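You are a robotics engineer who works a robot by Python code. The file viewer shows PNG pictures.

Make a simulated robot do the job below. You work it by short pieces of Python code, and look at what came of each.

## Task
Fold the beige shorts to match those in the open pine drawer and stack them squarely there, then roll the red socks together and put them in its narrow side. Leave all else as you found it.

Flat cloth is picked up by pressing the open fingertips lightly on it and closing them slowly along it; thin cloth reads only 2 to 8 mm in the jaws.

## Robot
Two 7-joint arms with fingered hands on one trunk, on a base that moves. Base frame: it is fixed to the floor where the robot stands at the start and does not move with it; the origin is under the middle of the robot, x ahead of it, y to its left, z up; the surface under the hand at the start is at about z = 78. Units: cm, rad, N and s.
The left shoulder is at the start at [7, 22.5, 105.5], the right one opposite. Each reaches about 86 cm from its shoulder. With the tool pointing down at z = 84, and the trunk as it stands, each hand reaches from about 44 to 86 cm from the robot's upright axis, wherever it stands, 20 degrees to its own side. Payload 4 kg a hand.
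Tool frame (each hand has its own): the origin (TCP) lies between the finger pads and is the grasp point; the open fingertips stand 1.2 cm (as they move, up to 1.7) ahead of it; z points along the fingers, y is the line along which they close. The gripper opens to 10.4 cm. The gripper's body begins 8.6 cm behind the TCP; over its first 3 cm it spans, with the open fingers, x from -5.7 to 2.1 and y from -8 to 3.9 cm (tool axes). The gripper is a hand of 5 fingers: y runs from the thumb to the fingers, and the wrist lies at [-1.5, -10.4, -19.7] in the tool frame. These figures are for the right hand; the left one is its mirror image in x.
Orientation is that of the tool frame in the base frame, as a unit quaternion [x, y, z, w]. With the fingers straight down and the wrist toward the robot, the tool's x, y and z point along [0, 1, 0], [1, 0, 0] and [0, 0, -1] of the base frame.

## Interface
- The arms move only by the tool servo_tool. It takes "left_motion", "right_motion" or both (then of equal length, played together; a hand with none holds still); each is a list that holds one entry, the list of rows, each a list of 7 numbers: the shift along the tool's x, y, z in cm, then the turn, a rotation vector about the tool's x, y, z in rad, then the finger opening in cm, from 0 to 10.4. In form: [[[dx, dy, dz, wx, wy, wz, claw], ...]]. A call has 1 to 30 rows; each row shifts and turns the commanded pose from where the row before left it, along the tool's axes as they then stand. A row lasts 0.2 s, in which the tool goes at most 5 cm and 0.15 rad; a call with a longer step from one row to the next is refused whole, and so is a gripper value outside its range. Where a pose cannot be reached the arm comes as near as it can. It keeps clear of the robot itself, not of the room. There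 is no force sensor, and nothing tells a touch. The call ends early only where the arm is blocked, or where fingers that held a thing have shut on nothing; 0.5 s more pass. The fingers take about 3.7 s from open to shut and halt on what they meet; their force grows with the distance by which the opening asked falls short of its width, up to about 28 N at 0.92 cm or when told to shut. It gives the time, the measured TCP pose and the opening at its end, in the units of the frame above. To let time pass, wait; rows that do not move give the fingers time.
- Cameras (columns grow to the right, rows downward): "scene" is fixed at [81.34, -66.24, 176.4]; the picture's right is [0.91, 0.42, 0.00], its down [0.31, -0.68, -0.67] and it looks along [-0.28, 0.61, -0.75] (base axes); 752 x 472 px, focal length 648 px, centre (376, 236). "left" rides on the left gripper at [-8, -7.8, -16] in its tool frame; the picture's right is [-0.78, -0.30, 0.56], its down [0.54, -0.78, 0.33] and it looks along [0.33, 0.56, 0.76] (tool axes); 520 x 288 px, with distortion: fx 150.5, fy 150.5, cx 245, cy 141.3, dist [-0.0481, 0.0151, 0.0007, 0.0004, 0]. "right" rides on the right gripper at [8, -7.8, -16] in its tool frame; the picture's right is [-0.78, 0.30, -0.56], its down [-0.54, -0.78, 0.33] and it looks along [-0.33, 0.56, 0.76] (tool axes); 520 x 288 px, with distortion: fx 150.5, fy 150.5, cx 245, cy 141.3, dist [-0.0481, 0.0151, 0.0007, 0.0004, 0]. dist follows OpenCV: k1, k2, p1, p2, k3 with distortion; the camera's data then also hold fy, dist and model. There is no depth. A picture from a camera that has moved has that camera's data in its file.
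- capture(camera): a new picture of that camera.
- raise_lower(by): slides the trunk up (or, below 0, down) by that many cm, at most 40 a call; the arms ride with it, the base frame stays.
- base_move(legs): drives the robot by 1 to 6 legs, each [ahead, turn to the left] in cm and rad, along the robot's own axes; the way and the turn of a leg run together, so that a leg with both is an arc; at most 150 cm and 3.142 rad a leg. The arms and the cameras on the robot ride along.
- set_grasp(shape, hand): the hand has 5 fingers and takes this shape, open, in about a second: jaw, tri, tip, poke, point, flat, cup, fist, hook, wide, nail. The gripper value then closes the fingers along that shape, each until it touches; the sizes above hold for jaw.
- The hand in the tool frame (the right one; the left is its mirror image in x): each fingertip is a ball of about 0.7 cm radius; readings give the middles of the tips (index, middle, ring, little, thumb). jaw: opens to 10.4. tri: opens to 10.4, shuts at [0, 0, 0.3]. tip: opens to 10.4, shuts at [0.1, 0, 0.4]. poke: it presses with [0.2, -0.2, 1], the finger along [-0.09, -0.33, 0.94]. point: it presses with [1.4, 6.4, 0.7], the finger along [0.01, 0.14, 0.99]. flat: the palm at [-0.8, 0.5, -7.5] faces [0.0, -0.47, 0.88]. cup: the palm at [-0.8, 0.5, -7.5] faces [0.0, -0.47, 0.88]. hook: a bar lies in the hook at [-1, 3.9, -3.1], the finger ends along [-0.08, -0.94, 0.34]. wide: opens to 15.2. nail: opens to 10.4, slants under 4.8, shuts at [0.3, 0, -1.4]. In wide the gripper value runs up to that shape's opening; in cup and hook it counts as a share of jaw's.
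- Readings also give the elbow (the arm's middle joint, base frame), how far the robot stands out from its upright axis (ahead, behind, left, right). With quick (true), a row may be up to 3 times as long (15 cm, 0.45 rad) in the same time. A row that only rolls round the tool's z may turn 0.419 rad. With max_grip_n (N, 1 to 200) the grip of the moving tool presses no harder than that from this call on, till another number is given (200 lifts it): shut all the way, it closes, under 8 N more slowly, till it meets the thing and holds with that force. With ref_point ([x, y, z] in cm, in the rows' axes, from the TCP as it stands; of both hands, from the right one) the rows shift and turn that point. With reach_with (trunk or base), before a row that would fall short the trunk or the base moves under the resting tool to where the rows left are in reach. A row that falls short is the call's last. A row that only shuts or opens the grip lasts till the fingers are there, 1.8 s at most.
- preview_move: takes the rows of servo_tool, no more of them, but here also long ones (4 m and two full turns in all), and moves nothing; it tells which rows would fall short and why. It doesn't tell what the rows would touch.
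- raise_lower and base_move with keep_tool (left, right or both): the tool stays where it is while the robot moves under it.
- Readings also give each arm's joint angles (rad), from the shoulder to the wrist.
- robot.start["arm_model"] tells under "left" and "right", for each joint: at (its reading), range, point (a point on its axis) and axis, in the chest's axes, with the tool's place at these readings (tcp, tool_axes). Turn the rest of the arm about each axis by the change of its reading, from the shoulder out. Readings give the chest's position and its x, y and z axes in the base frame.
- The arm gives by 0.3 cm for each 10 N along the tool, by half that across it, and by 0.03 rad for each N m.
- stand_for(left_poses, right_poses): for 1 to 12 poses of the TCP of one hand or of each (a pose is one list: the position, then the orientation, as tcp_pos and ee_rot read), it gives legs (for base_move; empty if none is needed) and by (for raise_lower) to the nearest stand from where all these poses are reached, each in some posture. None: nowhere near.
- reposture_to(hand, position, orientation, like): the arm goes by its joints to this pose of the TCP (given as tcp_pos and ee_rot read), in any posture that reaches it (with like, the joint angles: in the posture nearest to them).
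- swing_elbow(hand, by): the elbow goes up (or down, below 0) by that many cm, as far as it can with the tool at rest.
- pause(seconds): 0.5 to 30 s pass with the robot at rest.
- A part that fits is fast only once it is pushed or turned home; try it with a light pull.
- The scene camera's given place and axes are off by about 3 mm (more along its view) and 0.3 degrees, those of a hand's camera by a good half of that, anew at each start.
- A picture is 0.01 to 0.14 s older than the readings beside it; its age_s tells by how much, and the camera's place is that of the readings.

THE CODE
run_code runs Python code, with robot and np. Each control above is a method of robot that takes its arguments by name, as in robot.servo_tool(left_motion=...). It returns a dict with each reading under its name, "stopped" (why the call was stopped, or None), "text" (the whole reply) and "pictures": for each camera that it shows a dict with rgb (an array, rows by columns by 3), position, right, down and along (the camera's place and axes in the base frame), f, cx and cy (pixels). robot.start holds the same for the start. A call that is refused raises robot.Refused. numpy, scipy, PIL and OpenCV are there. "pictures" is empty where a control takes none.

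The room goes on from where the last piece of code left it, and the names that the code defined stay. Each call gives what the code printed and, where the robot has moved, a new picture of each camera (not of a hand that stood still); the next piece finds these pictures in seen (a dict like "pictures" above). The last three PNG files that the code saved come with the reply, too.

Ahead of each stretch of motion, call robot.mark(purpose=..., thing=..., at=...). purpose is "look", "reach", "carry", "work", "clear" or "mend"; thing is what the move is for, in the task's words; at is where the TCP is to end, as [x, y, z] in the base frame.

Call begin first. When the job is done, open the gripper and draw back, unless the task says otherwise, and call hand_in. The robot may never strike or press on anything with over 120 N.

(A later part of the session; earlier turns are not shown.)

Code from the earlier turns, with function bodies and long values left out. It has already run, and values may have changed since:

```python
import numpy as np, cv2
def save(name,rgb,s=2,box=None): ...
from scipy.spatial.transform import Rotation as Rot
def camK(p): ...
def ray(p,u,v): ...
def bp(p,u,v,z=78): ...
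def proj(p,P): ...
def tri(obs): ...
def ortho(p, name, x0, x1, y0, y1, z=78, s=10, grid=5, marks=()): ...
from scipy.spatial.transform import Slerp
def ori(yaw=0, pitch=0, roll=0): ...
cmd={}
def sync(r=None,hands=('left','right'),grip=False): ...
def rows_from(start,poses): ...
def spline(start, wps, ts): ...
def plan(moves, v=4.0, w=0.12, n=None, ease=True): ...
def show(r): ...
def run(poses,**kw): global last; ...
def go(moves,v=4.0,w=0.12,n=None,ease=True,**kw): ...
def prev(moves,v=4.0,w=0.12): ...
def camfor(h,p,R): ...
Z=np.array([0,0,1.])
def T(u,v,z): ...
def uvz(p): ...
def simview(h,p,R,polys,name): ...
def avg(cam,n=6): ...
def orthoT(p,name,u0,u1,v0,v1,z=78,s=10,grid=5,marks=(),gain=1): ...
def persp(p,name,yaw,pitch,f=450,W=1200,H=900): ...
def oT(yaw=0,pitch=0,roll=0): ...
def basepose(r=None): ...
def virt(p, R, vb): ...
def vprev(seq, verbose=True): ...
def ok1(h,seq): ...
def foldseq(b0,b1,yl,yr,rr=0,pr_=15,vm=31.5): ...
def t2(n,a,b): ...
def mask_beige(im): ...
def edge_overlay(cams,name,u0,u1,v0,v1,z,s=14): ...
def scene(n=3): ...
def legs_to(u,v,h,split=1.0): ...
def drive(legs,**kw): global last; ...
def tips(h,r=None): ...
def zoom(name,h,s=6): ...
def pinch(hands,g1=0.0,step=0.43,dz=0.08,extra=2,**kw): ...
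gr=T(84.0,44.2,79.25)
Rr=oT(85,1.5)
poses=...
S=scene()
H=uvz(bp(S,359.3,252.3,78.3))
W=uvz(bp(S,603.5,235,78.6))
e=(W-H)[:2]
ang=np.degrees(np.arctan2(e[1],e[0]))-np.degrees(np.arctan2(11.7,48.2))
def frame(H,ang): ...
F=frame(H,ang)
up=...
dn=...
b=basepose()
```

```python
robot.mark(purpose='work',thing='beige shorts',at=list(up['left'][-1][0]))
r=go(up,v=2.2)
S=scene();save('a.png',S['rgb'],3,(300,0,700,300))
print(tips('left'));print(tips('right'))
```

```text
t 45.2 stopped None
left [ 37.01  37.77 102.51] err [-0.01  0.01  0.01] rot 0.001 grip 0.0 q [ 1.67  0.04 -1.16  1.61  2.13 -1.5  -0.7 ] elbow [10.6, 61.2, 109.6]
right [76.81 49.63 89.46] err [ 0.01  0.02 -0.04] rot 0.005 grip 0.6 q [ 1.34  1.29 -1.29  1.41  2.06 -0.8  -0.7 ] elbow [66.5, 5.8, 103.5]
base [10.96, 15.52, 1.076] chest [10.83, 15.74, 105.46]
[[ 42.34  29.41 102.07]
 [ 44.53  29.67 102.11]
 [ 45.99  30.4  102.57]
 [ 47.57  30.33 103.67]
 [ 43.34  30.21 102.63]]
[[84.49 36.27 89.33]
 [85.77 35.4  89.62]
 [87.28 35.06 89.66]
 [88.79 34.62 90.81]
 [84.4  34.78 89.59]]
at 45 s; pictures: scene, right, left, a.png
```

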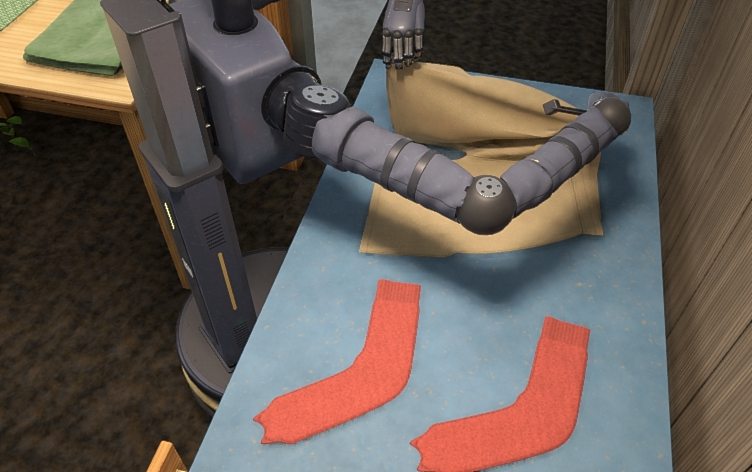

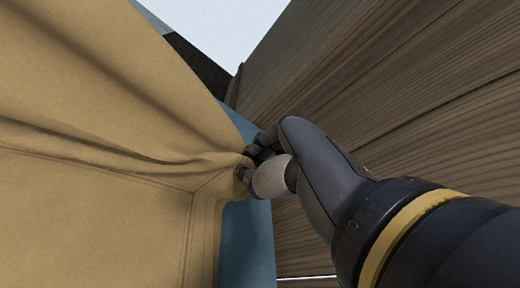

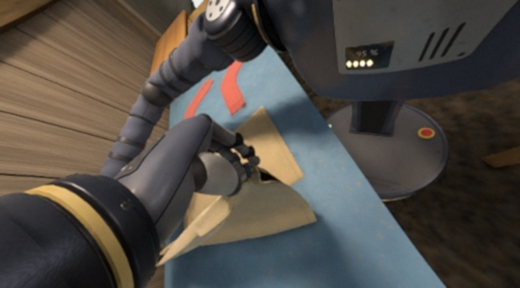

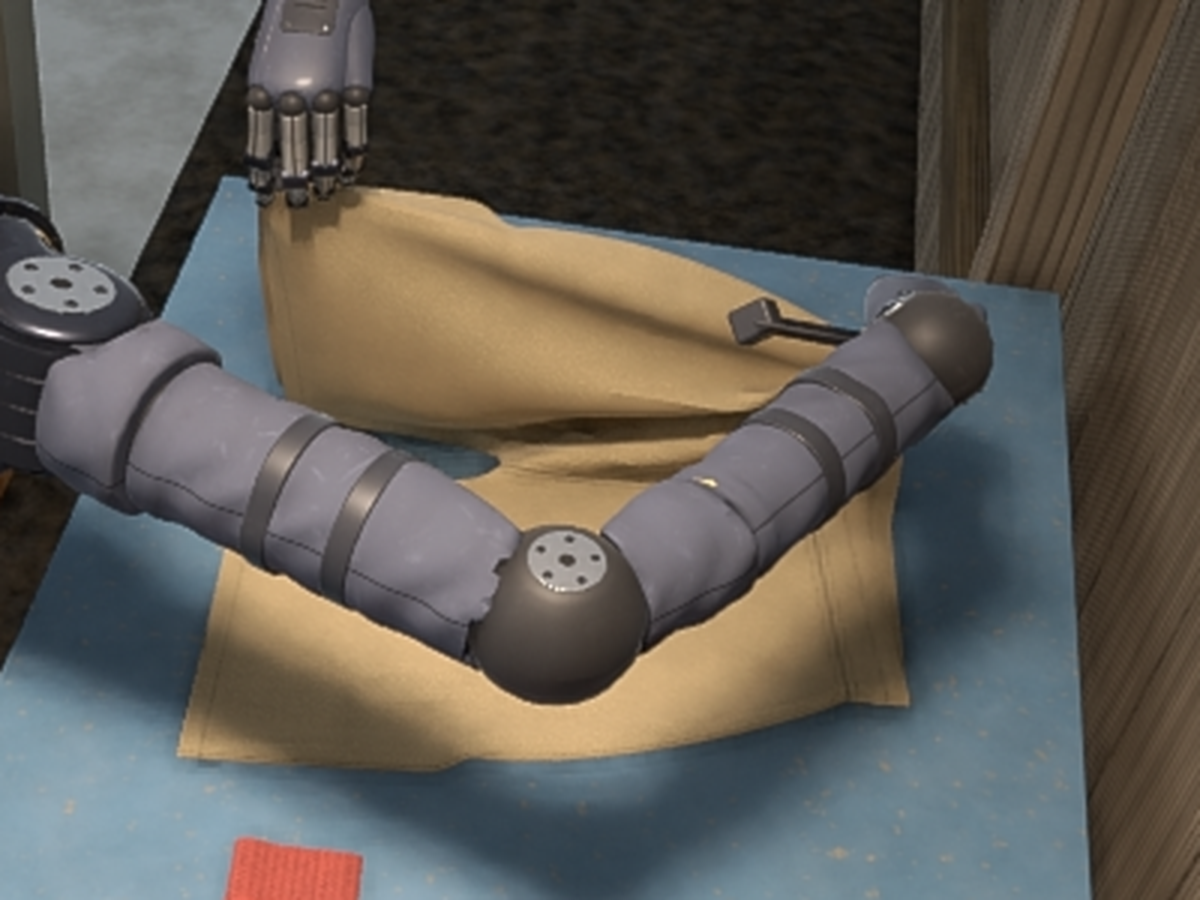

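```python
robot.mark(purpose='work',thing='beige shorts',at=list(cmd['left'][0]))
r=drive([[0,float(np.radians(18-basepose()[2]))]],keep_tool='both')
S=scene();save('a.png',S['rgb'],3,(300,0,700,300))
print(uvz(cmd['left'][0]),uvz(cmd['right'][0]))
for pl,pr2 in((-10,45),(-20,50),(-30,55)):
    dn={'left':[(F(2.3,-13,98),oT(-86),0),(F(2.3,-21,91),oT(-86,pl/2),0),(F(2.3,-25,84),oT(-86,pl),0),(F(2.3,-33,81.5),oT(-86,pl),0)],
    'right':[(F(43.8,-5,89),oT(88,30),0),(F(43.8,-8.5,87),oT(90,pr2-5),0),(F(43.8,-10,85),oT(90,pr2),0),(F(43.8,-21,82),oT(90,35),0)]}
    print(pl,pr2);prev(dn)
```

```text
t 51.0 stopped None
left [ 36.96  37.89 102.44] err [0. 0. 0.] rot 0.000 grip 0.0 q [ 1.6   0.75 -1.02  2.11  2.13 -1.43 -0.33] elbow [18.4, 69.6, 107.7]
right [76.77 49.74 89.5 ] err [0. 0. 0.] rot 0.000 grip 0.6 q [ 1.47  0.17 -1.25  0.56  2.03 -1.02 -1.01] elbow [58.2, 11.6, 103.3]
base [10.96, 15.7, 0.501] chest [10.82, 15.79, 105.96]
stand [13.65 13.43 18.16]
[ 43.27  30.48 102.44] [84.58 34.84 89.5 ]
-10 45
13 every row is in reach
left fingertips at the last pose, as now bent (base frame): [[45.0, 5.9, 80.9], [47.2, 6.6, 81.0], [48.5, 7.5, 81.5], [50.1, 7.6, 82.6], [45.9, 6.7, 81.6]]
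right fingertips at the last pose, as now bent (base frame): [[82.0, 31.2, 82.4], [83.5, 30.9, 82.3], [85.0, 30.8, 82.3], [86.6, 30.5, 83.4], [82.2, 29.8, 82.1]]
-20 50
13 left hand would fall short: row 13 (row 13: the arm would meet the robot's body; short by 0.3 cm and 0.0 rad; no clear posture reaches the last pose from here; it does with the tool turned by [-0.262, -0.07, 0.0] rad about the base axes; with reach_with the robot looks for a place from which the rows are in reach)
left fingertips at the last pose, as now bent (base frame): [[44.9, 6.0, 80.7], [47.1, 6.7, 80.9], [48.5, 7.5, 81.5], [50.2, 7.4, 82.6], [45.9, 6.7, 81.5]]
right fingertips at the last pose, as now bent (base frame): [[82.0, 31.2, 82.4], [83.5, 30.8, 82.3], [85.0, 30.8, 82.3], [86.6, 30.5, 83.4], [82.2, 29.8, 82.1]]
-30 55
13 left hand would fall short: row 11, 12, 13 (row 11: the arm would meet the robot's body; short by 0.5 cm and 0.0 rad; no clear posture reaches the last pose from here; it does with the tool turned by [-0.279, -0.401, -0.192] rad about the base axes; with reach_with the robot looks for a place from which the rows are in reach)
left fingertips at the last pose, as now bent (base frame): [[44.9, 6.2, 80.6], [47.1, 6.8, 80.7], [48.5, 7.6, 81.4], [50.2, 7.2, 82.4], [45.9, 6.7, 81.5]]
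right fingertips at the last pose, as now bent (base frame): [[82.0, 31.2, 82.4], [83.5, 30.8, 82.3], [85.0, 30.8, 82.3], [86.6, 30.5, 83.4], [82.2, 29.8, 82.1]]
at 52 s; pictures: scene, a.png
```

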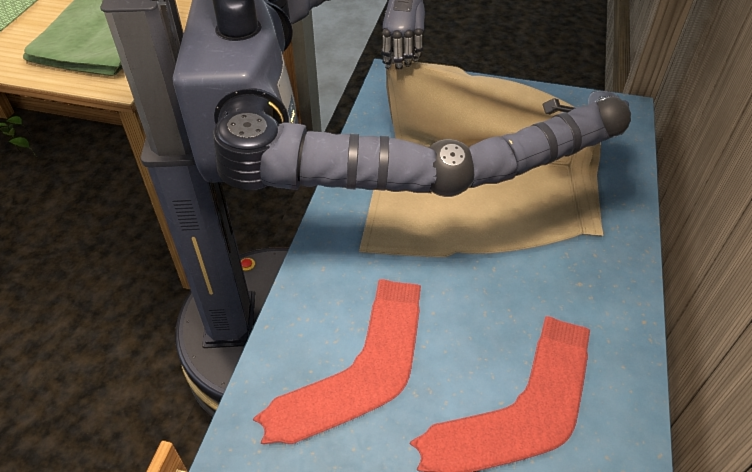

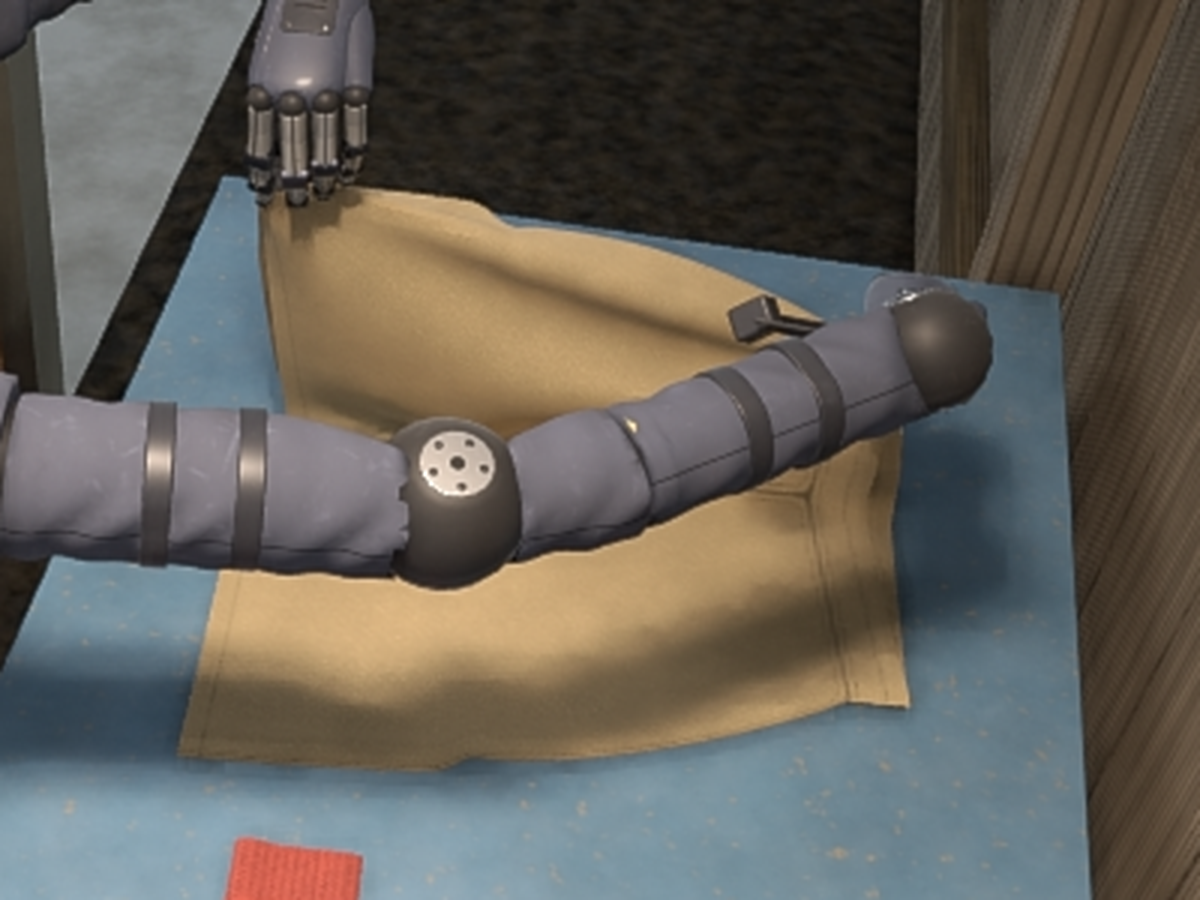

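```python
dn={'left':[(F(2.3,-13,98),oT(-86),0),(F(2.3,-21,91),oT(-86,-9),0),(F(2.3,-24.5,84.5),oT(-86,-18),0)],
    'right':[(F(43.8,-5,89),oT(88,30),0),(F(43.8,-8,87),oT(90,45),0),(F(43.8,-9.5,85),oT(90,52),0)]}
r=prev(dn,v=2.5)
robot.mark(purpose='work',thing='beige shorts',at=list(dn['left'][-1][0]))
r=go(dn,v=2.5)
S=scene();save('a.png',S['rgb'],3,(300,20,700,320))
PL=avg('left',2);PR=avg('right',2);save('b.png',PL['rgb'],3);save('c.png',PR['rgb'],3)
```

```text
15 every row is in reach
left fingertips at the last pose, as now bent (base frame): [[42.6, 14.2, 83.7], [44.8, 14.8, 83.9], [46.1, 15.7, 84.5], [47.8, 15.6, 85.6], [43.5, 14.9, 84.5]]
right fingertips at the last pose, as now bent (base frame): [[78.8, 42.1, 85.8], [80.3, 41.8, 85.5], [81.9, 41.7, 85.4], [83.5, 41.2, 86.3], [79.1, 40.8, 85.1]]
t 55.1 stopped None
left [43.53 15.16 84.49] err [ 0.07 -0.   -0.01] rot 0.002 grip 0.0 q [ 1.62 -0.1  -1.59  1.82  1.57 -1.21  0.12] elbow [37.5, 49.6, 107.4]
right [79.28 40.97 84.94] err [ 0.02  0.01 -0.06] rot 0.005 grip 0.38 q [ 1.12  0.33 -0.81  0.51  2.44 -1.21 -1.68] elbow [57.7, 4.9, 93.5]
base [10.96, 15.7, 0.501] chest [10.83, 15.75, 105.98]
at 56 s; pictures: scene, right, left, a.png, b.png, c.png
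```

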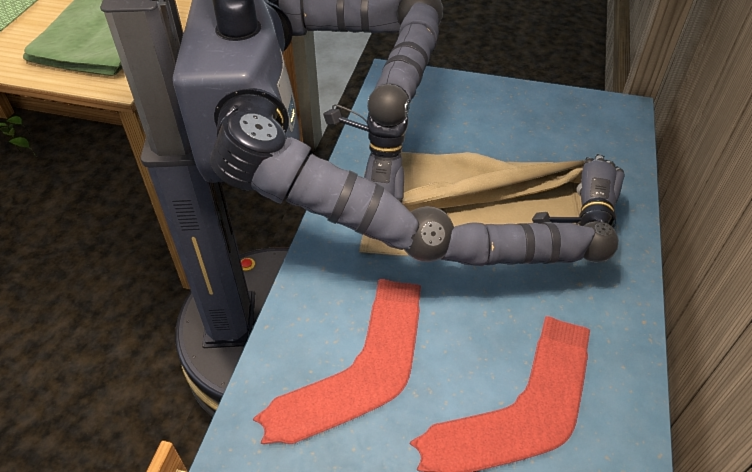

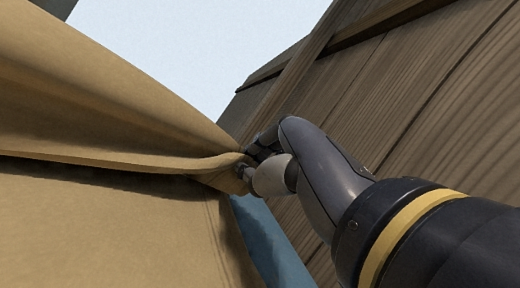

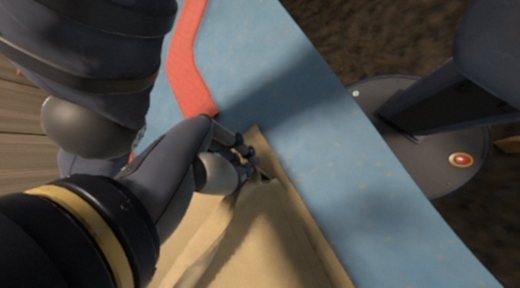

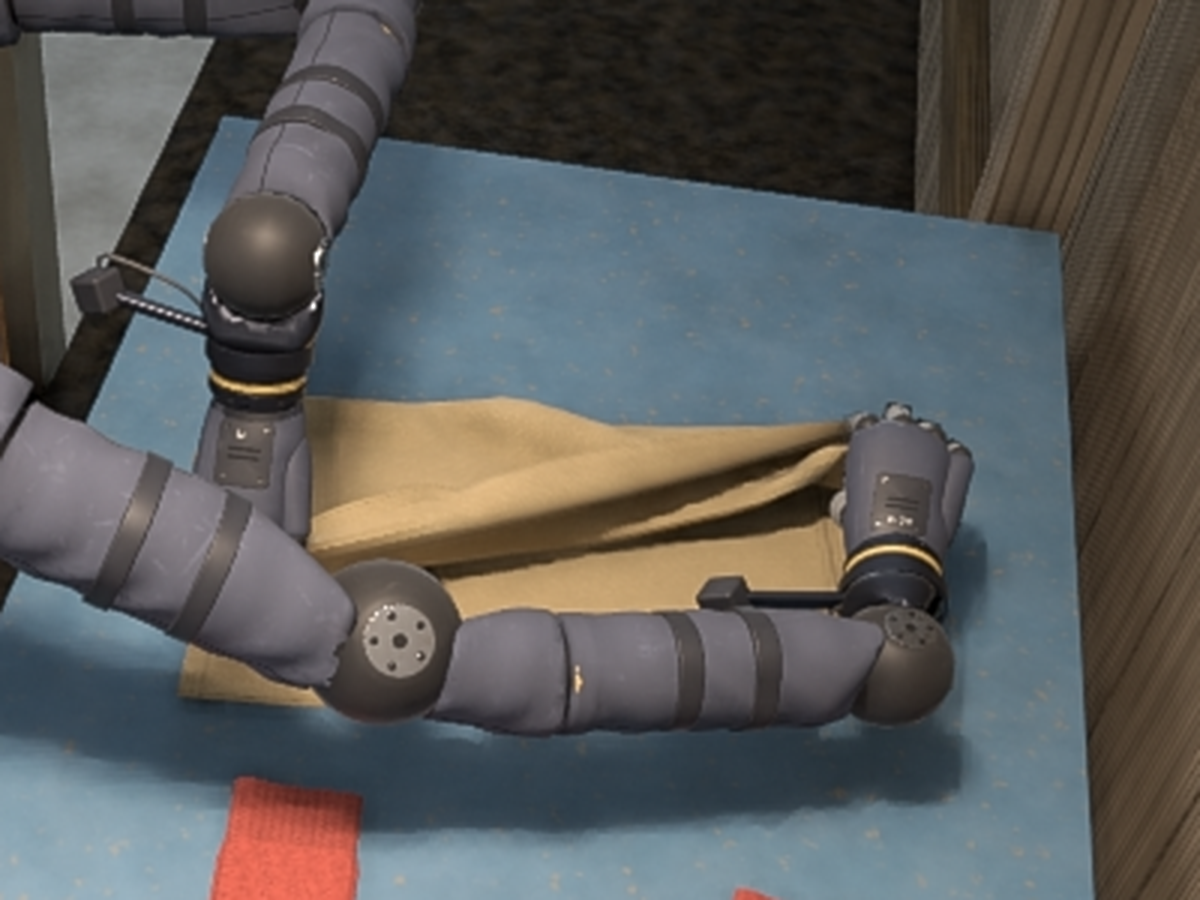

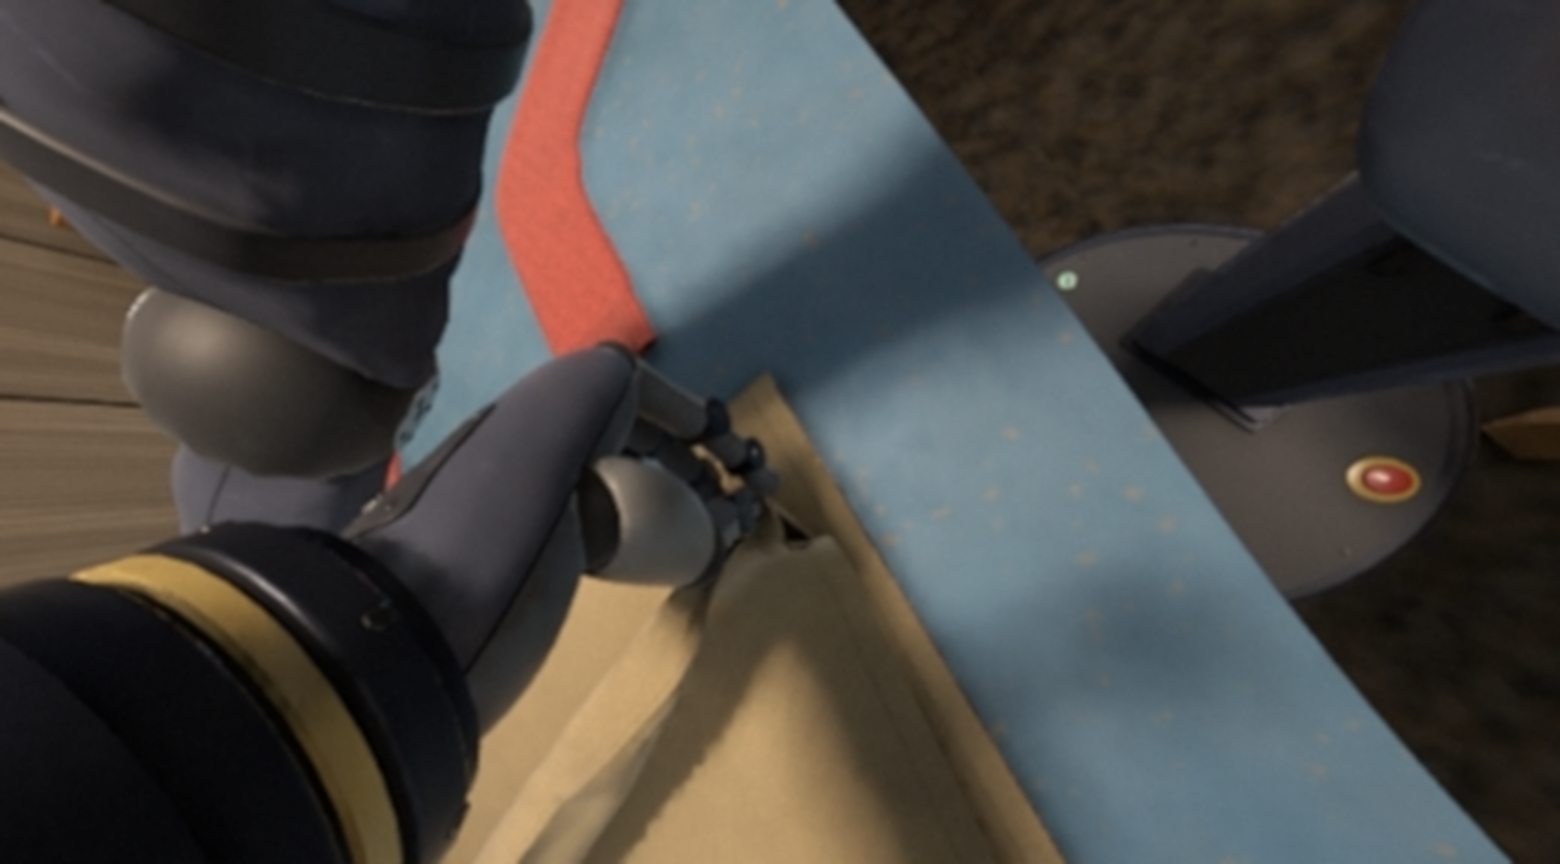

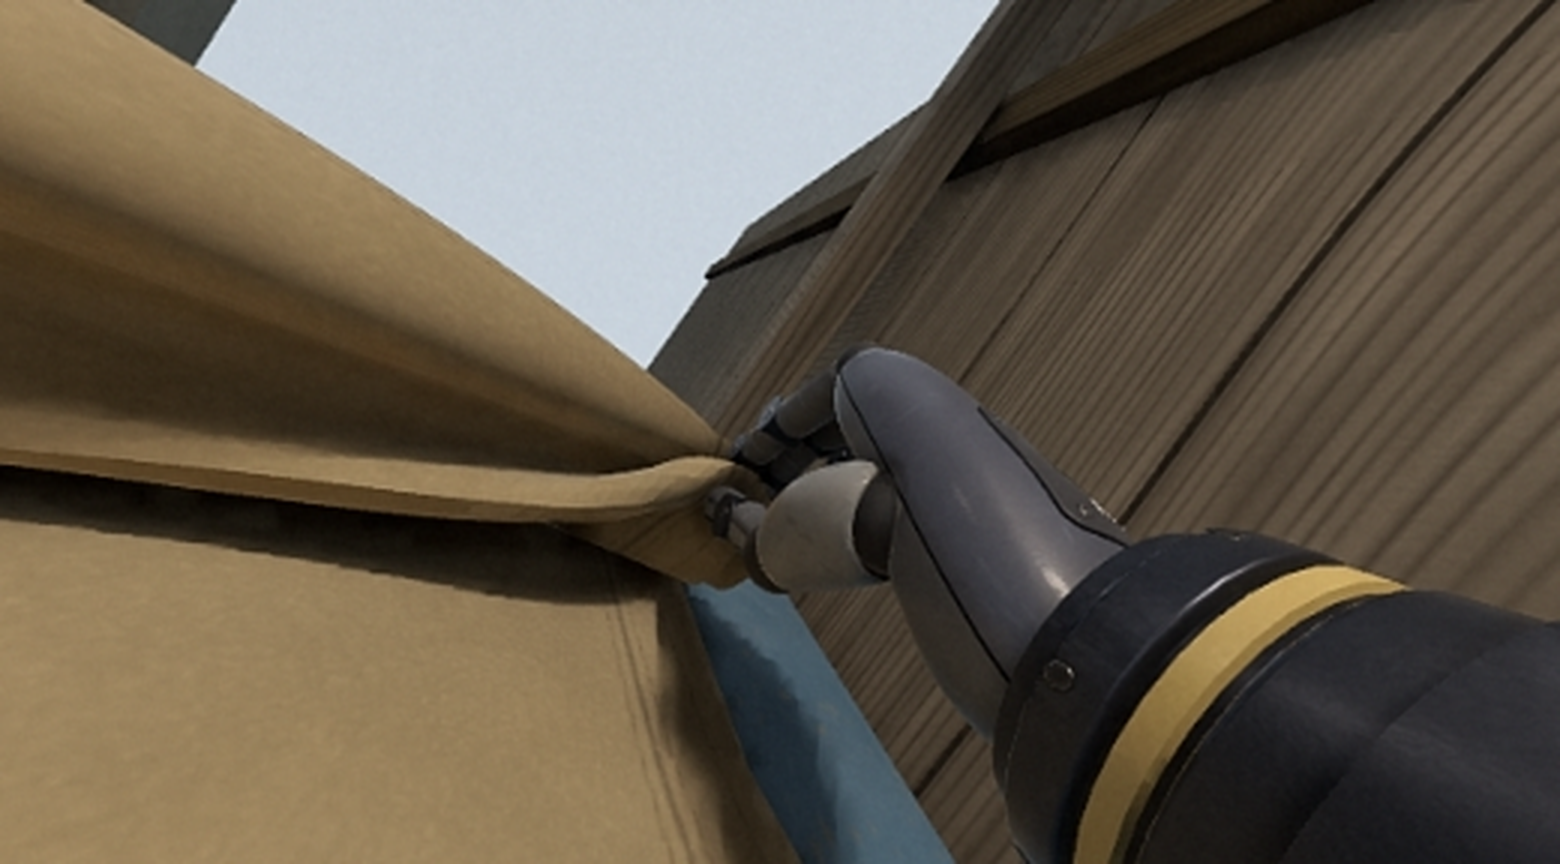

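```python
def outline(F,z=78.5):
    half=[(0,-3.6),(0,-31.6),(17,-30.2),(19,-28.8),(28,-27.3),(36,-24.3),(44,-19.8),(48.2,-19.8),(48.2,0),(19,0),(17,-1.7),(0,-3.6)]
    return [uvz(F(s,t,z)) for s,t in half]
orthoT(S,'o1.png',28,100,-10,50,79,14,marks=outline(F))
orthoT(PL,'o2.png',28,75,-10,45,79,16,marks=outline(F)+list(tips('left')))
print(tips('left'));print(tips('right'))
```

```text
[[44.66  6.1  83.78]
 [46.79  6.41 83.87]
 [48.26  6.97 84.51]
 [49.86  6.57 85.5 ]
 [45.65  6.61 84.49]]
[[84.28 27.01 85.66]
 [86.58 26.52 85.5 ]
 [88.08 26.11 85.41]
 [89.63 25.21 86.2 ]
 [84.87 25.73 84.91]]
at 56 s; pictures: o1.png, o2.png
```

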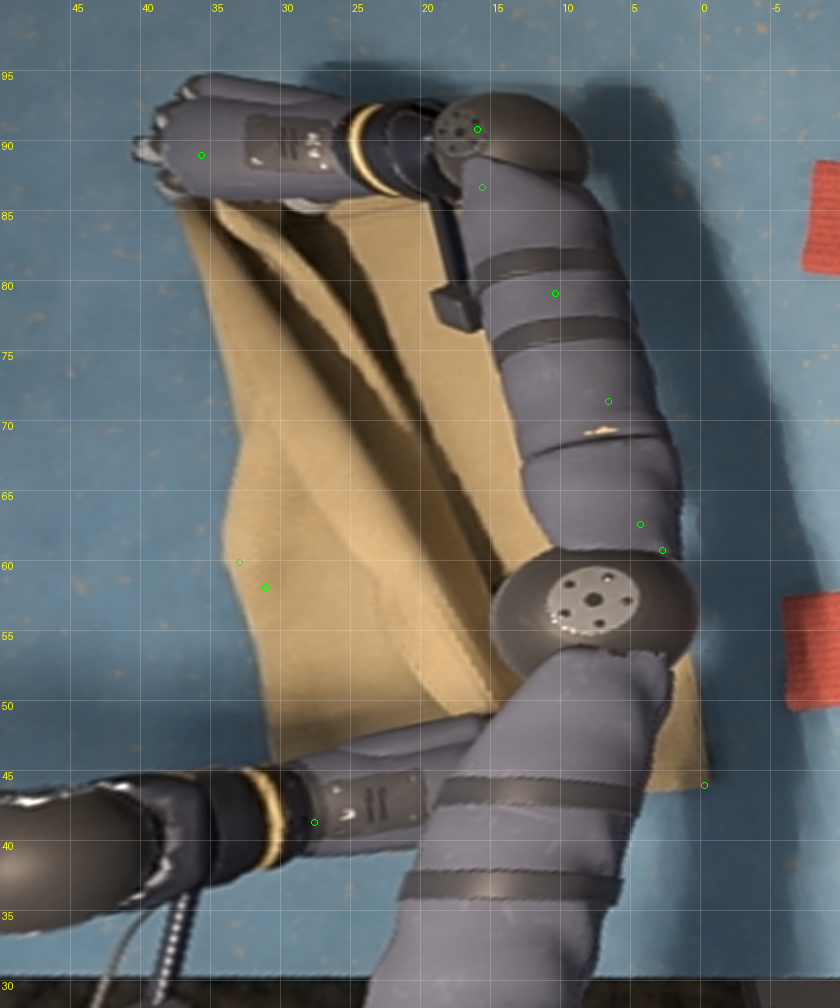

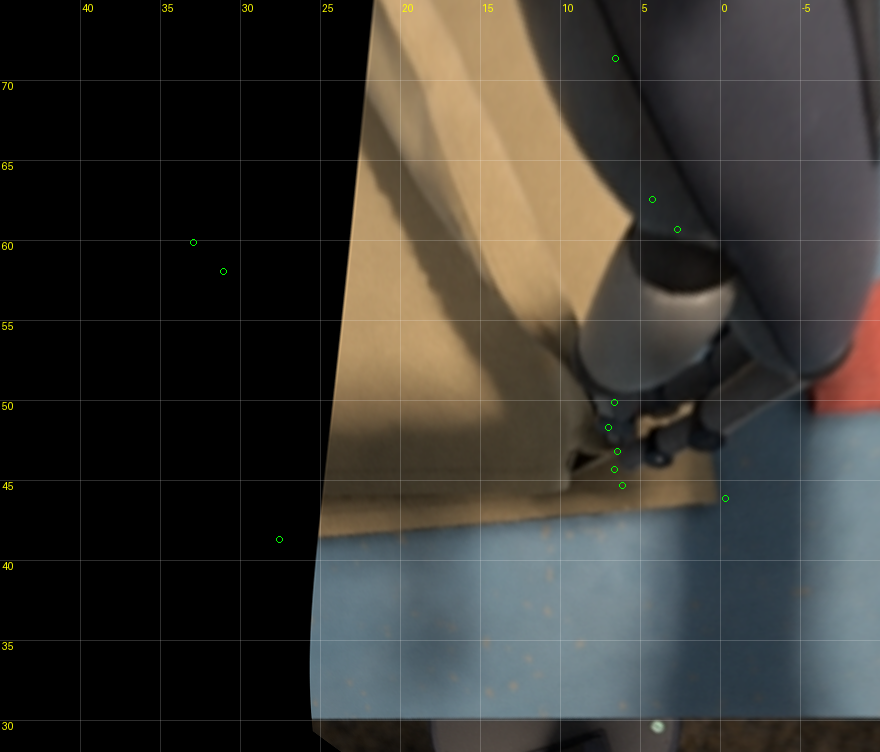

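```python
dn={'left':[(F(1.4,-26.5,81.2),oT(-86,-10),0)],'right':[(F(43.8,-11.3,81.6),oT(92,22),0)]}
p1,_=plan(dn,v=1.5)
for h,R_,z in(('left',oT(-86,-3),81.0),('right',oT(93,5),81.0)):
    a=p1[h][-1];sl=Slerp([0,1],Rot.concatenate([a[1],R_]));e2=F(0,1,0)-F(0,0,0)
    for i in range(8):
        s=(i+1)/8;q=a[0]-e2*2.0*s;q[2]=a[0][2]+(z-a[0][2])*s
        p1[h].append((q,sl(s),4.0*s))
pv=robot.preview_move(**{h+'_motion':[rows_from(cmd[h],p1[h])] for h in p1});print(pv['text'][:300])
robot.mark(purpose='work',thing='beige shorts',at=list(p1['left'][-1][0]))
r=run(p1)
S=scene();save('a.png',S['rgb'],3,(300,20,700,320))
PL=avg('left',2);PR=avg('right',2);save('b.png',PL['rgb'],3);save('c.png',PR['rgb'],3)
```

```text
every row is in reach
left fingertips at the last pose, as now bent (base frame): [[43.0, 10.0, 80.4], [45.1, 10.6, 80.6], [46.4, 11.6, 81.0], [48.0, 11.8, 82.2], [43.8, 10.9, 81.1]]
right fingertips at the last pose, as now bent (base frame): [[79.7, 38.8, 80.7], [81.3, 38.3, 80.8], [82.8, 38.3, 81
t 59.1 stopped None
left [43.78 11.01 80.97] err [ 0.09 -0.06 -0.03] rot 0.005 grip 3.96 q [ 1.43 -0.06 -1.61  1.88  1.34 -1.    0.15] elbow [36.7, 50.9, 101.1]
right [80.31 37.21 81.01] err [ 0.01 -0.09  0.01] rot 0.004 grip 3.94 q [ 1.39  0.28 -1.23  0.49  1.93 -1.27 -1.25] elbow [59.2, 7.8, 100.9]
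base [10.96, 15.7, 0.501] chest [10.83, 15.71, 105.94]
at 59 s; pictures: scene, right, left, a.png, b.png, c.png
```

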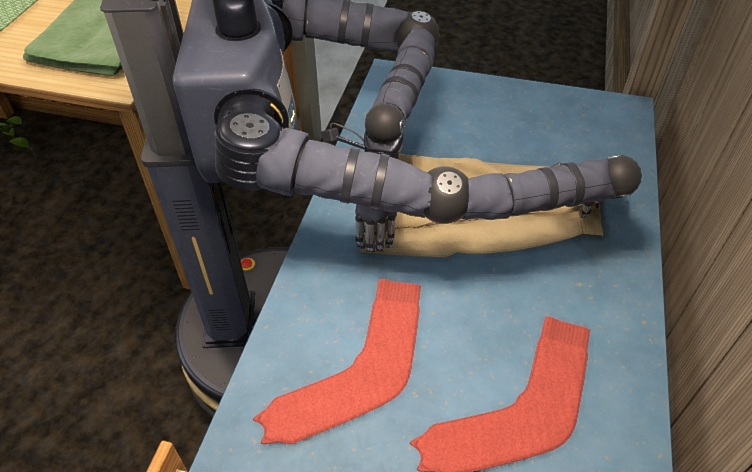

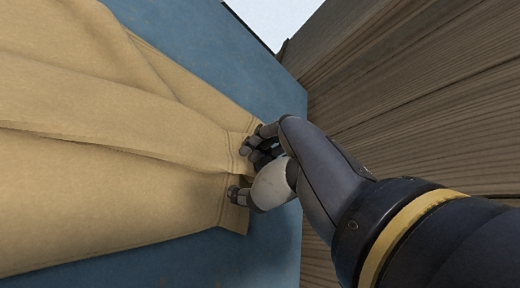

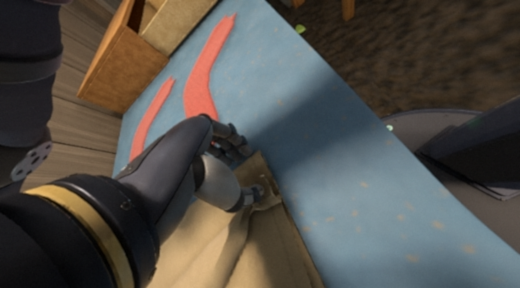

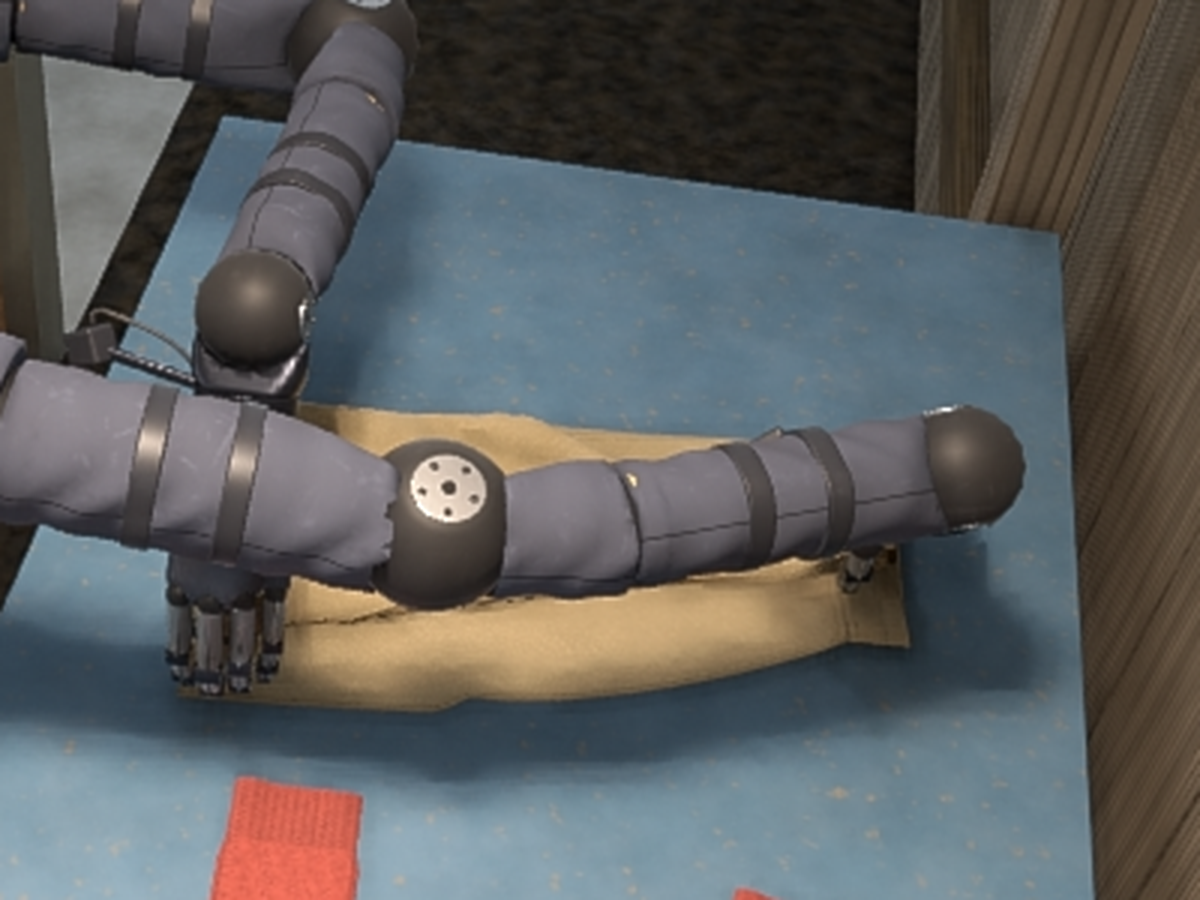

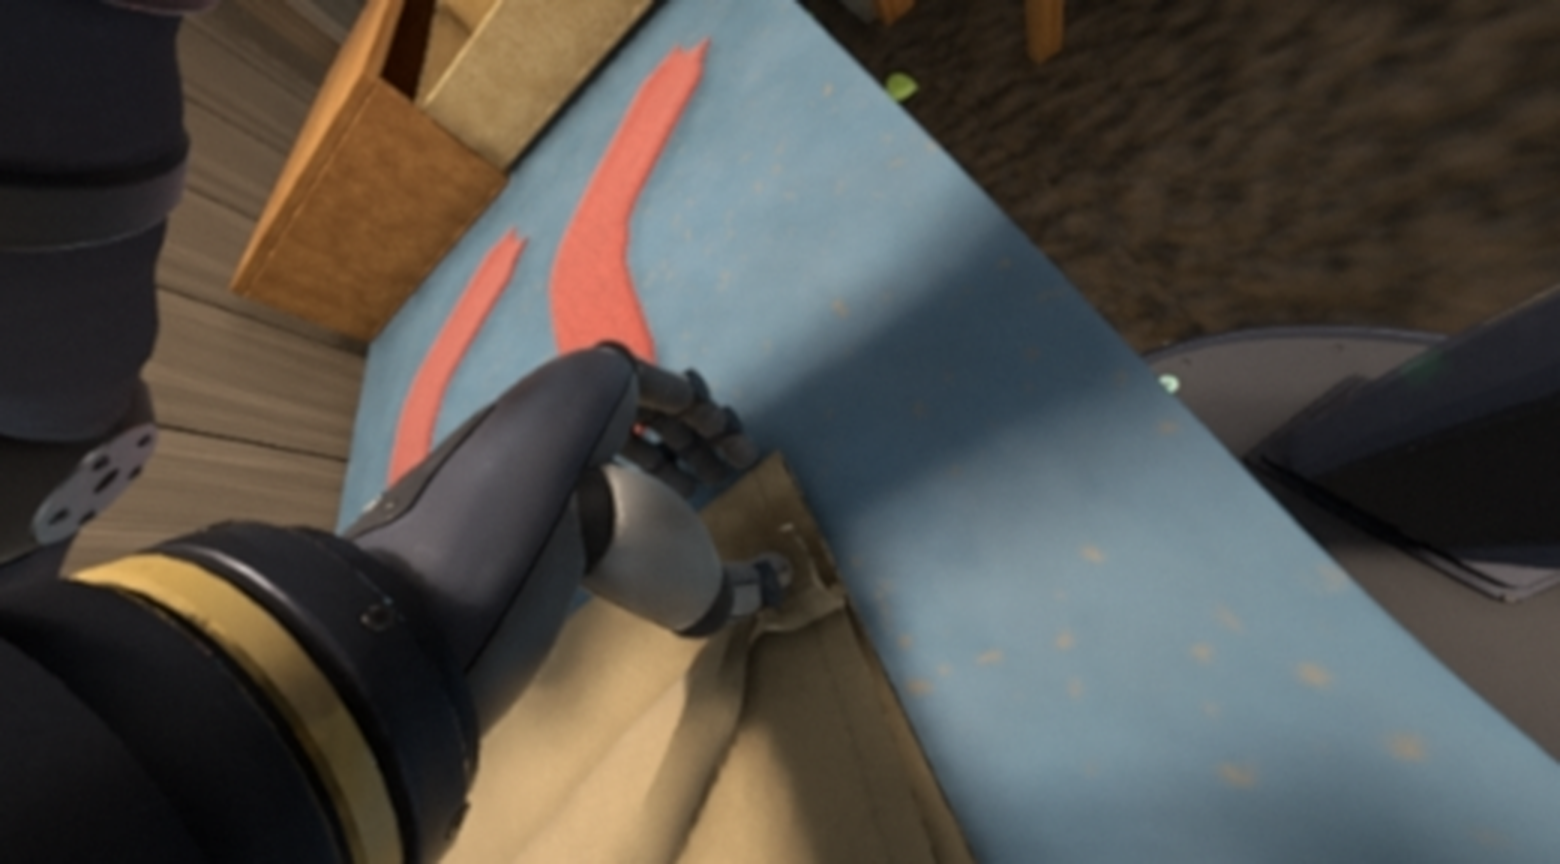

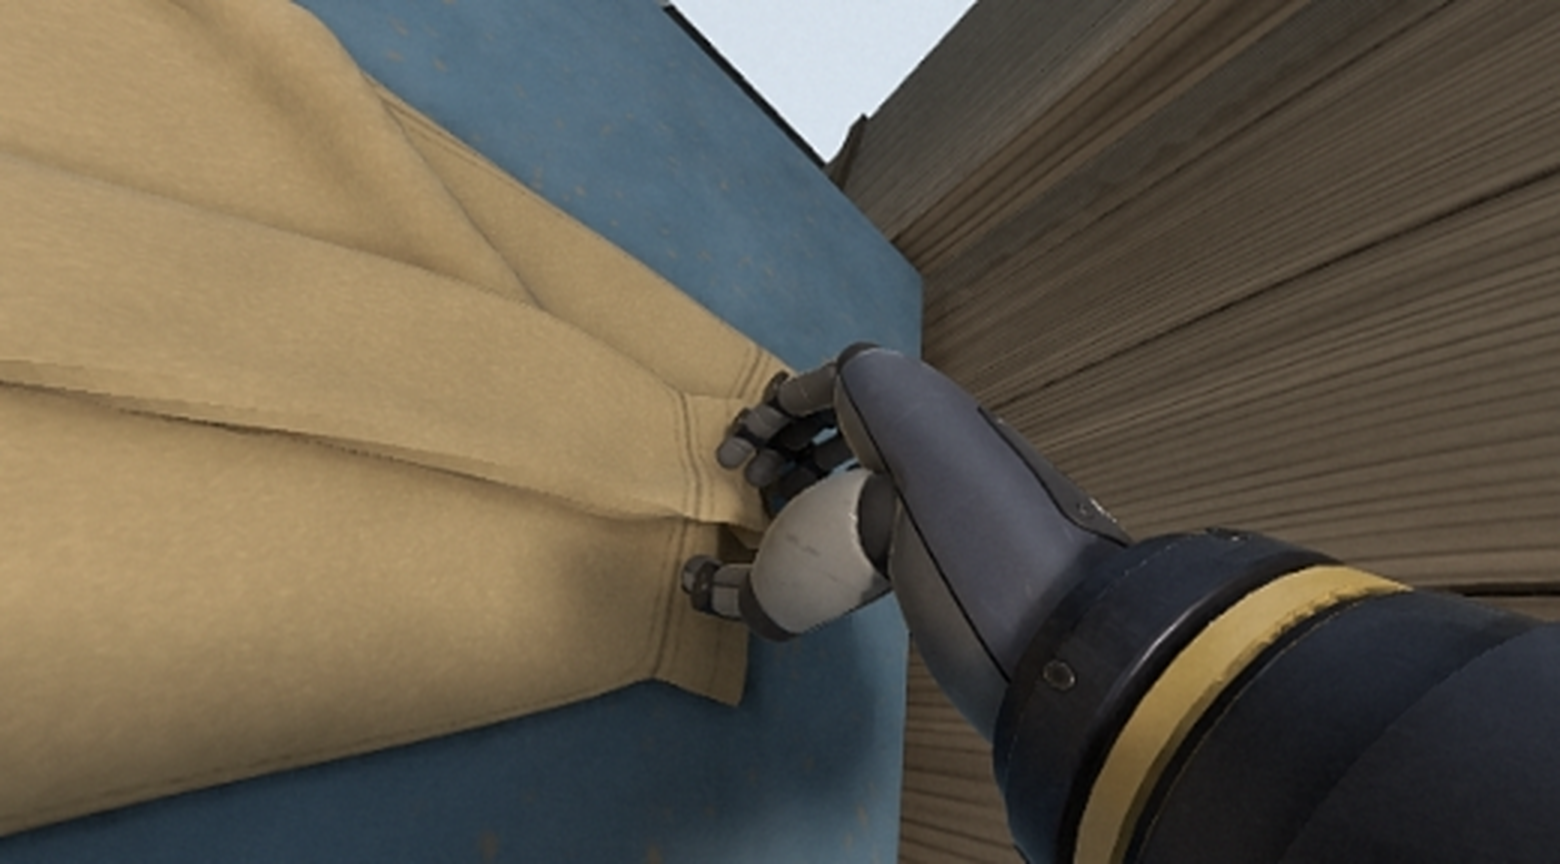

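```python
orthoT(S,'o1.png',35,95,-10,45,79,16,marks=outline(F),gain=1.5)
orthoT(PL,'o2.png',35,75,-10,30,79,22,marks=outline(F)+list(tips('left')),gain=1.5)
orthoT(PR,'o3.png',45,95,-5,45,79.2,20,marks=outline(F)+list(tips('right')),gain=1.5)
print(tips('left'));print(tips('right'))
```

```text
[[44.64  0.06 80.37]
 [46.3   0.24 80.4 ]
 [47.92  0.26 80.86]
 [49.56  0.15 82.12]
 [44.85  5.6  80.78]]
[[85.04 24.58 80.86]
 [86.83 24.62 80.86]
 [88.44 24.84 81.33]
 [89.92 24.82 82.53]
 [85.82 19.15 80.43]]
at 59 s; pictures: o1.png, o2.png, o3.png
```

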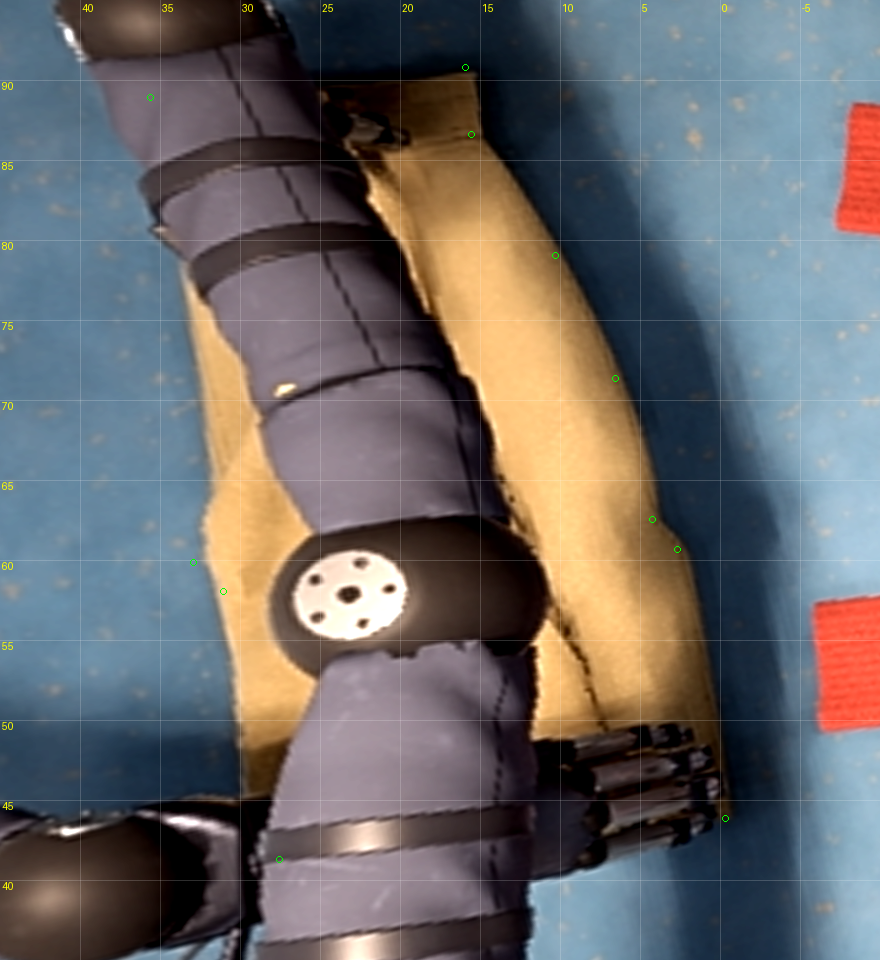

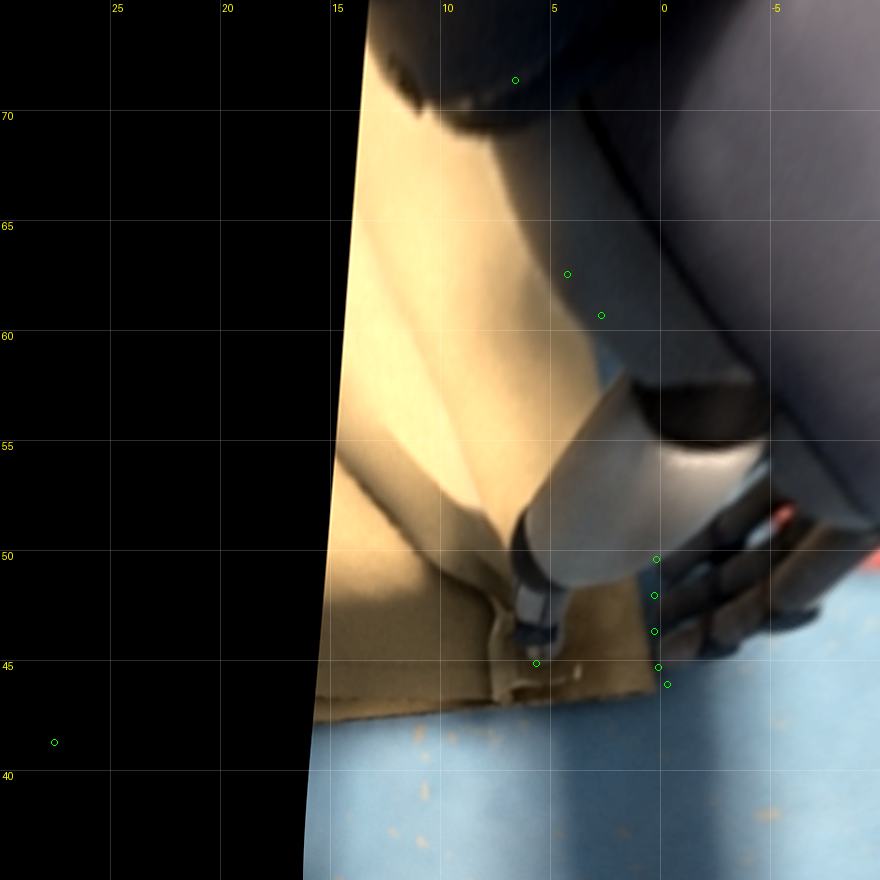

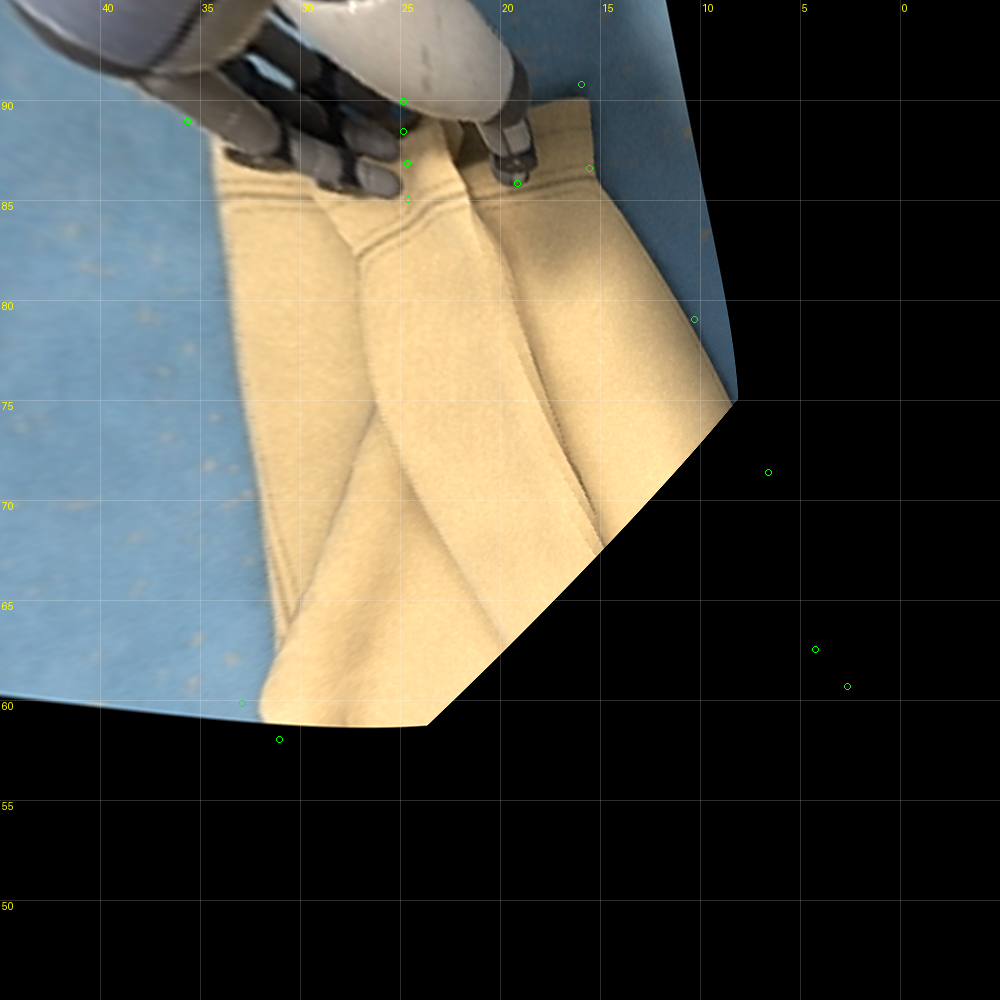

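```python
def at_tip(P,R,off): return np.asarray(P)-R.apply(off)
Rs=oT(110,-8);off=np.array([-0.25,2.7,0.4])
a0=T(71.4,23.6,78.75+0.7)
pa=at_tip(a0,Rs,off)
pl=cmd['left'][0];pr0=cmd['right'][0]
mv={'left':[(pl+3*Z,oT(-86,-3),4.5),(T(44,16,88),oT(-70),6),(T(45,30,90),oT(-45),8),(T(45.5,33,90),oT(-40),8.5)],
    'right':[(pr0+2.2*Z,oT(94,3),4),((pr0+pa)/2+2.8*Z,oT(102,-3),4),(pa+1.2*Z,Rs,4),(pa,Rs,4)]}
r=prev(mv,v=3)
robot.mark(purpose='mend',thing='beige shorts',at=list(pa))
r=go(mv,v=3)
print(tips('right'))
S=scene();orthoT(S,'o1.png',35,95,-10,45,79,16,marks=outline(F),gain=1.5)
PR=avg('right',2);PL=avg('left',2);save('b.png',PL['rgb'],3);save('c.png',PR['rgb'],3)
```

```text
14 every row is in reach
left fingertips at the last pose, as now bent (base frame): [[40.8, 38.9, 89.6], [41.6, 40.4, 89.7], [42.5, 41.7, 90.1], [43.3, 43.0, 91.3], [36.3, 42.1, 89.8]]
right fingertips at the last pose, as now bent (base frame): [[65.1, 35.8, 79.5], [66.6, 36.7, 79.5], [68.0, 37.7, 79.9], [69.1, 38.7, 81.0], [68.4, 31.4, 80.3]]
t 62.4 stopped None
left [38.68 40.76 90.02] err [-0.01 -0.01  0.02] rot 0.005 grip 8.33 q [ 1.53  0.98 -1.37  2.45  1.38 -1.12  0.51] elbow [11.3, 71.5, 105.6]
right [66.94 33.94 80.28] err [-0.05  0.05  0.06] rot 0.004 grip 3.96 q [ 1.4   0.55 -1.44  1.32  1.81 -1.25 -0.92] elbow [60.4, -0.7, 101.4]
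base [10.96, 15.7, 0.501] chest [10.8, 15.75, 106.06]
[[70.58 23.38 79.51]
 [72.28 23.94 79.53]
 [73.71 24.72 79.95]
 [75.04 25.4  81.14]
 [72.9  18.46 80.34]]
at 62 s; pictures: scene, right, left, o1.png, b.png, c.png
```

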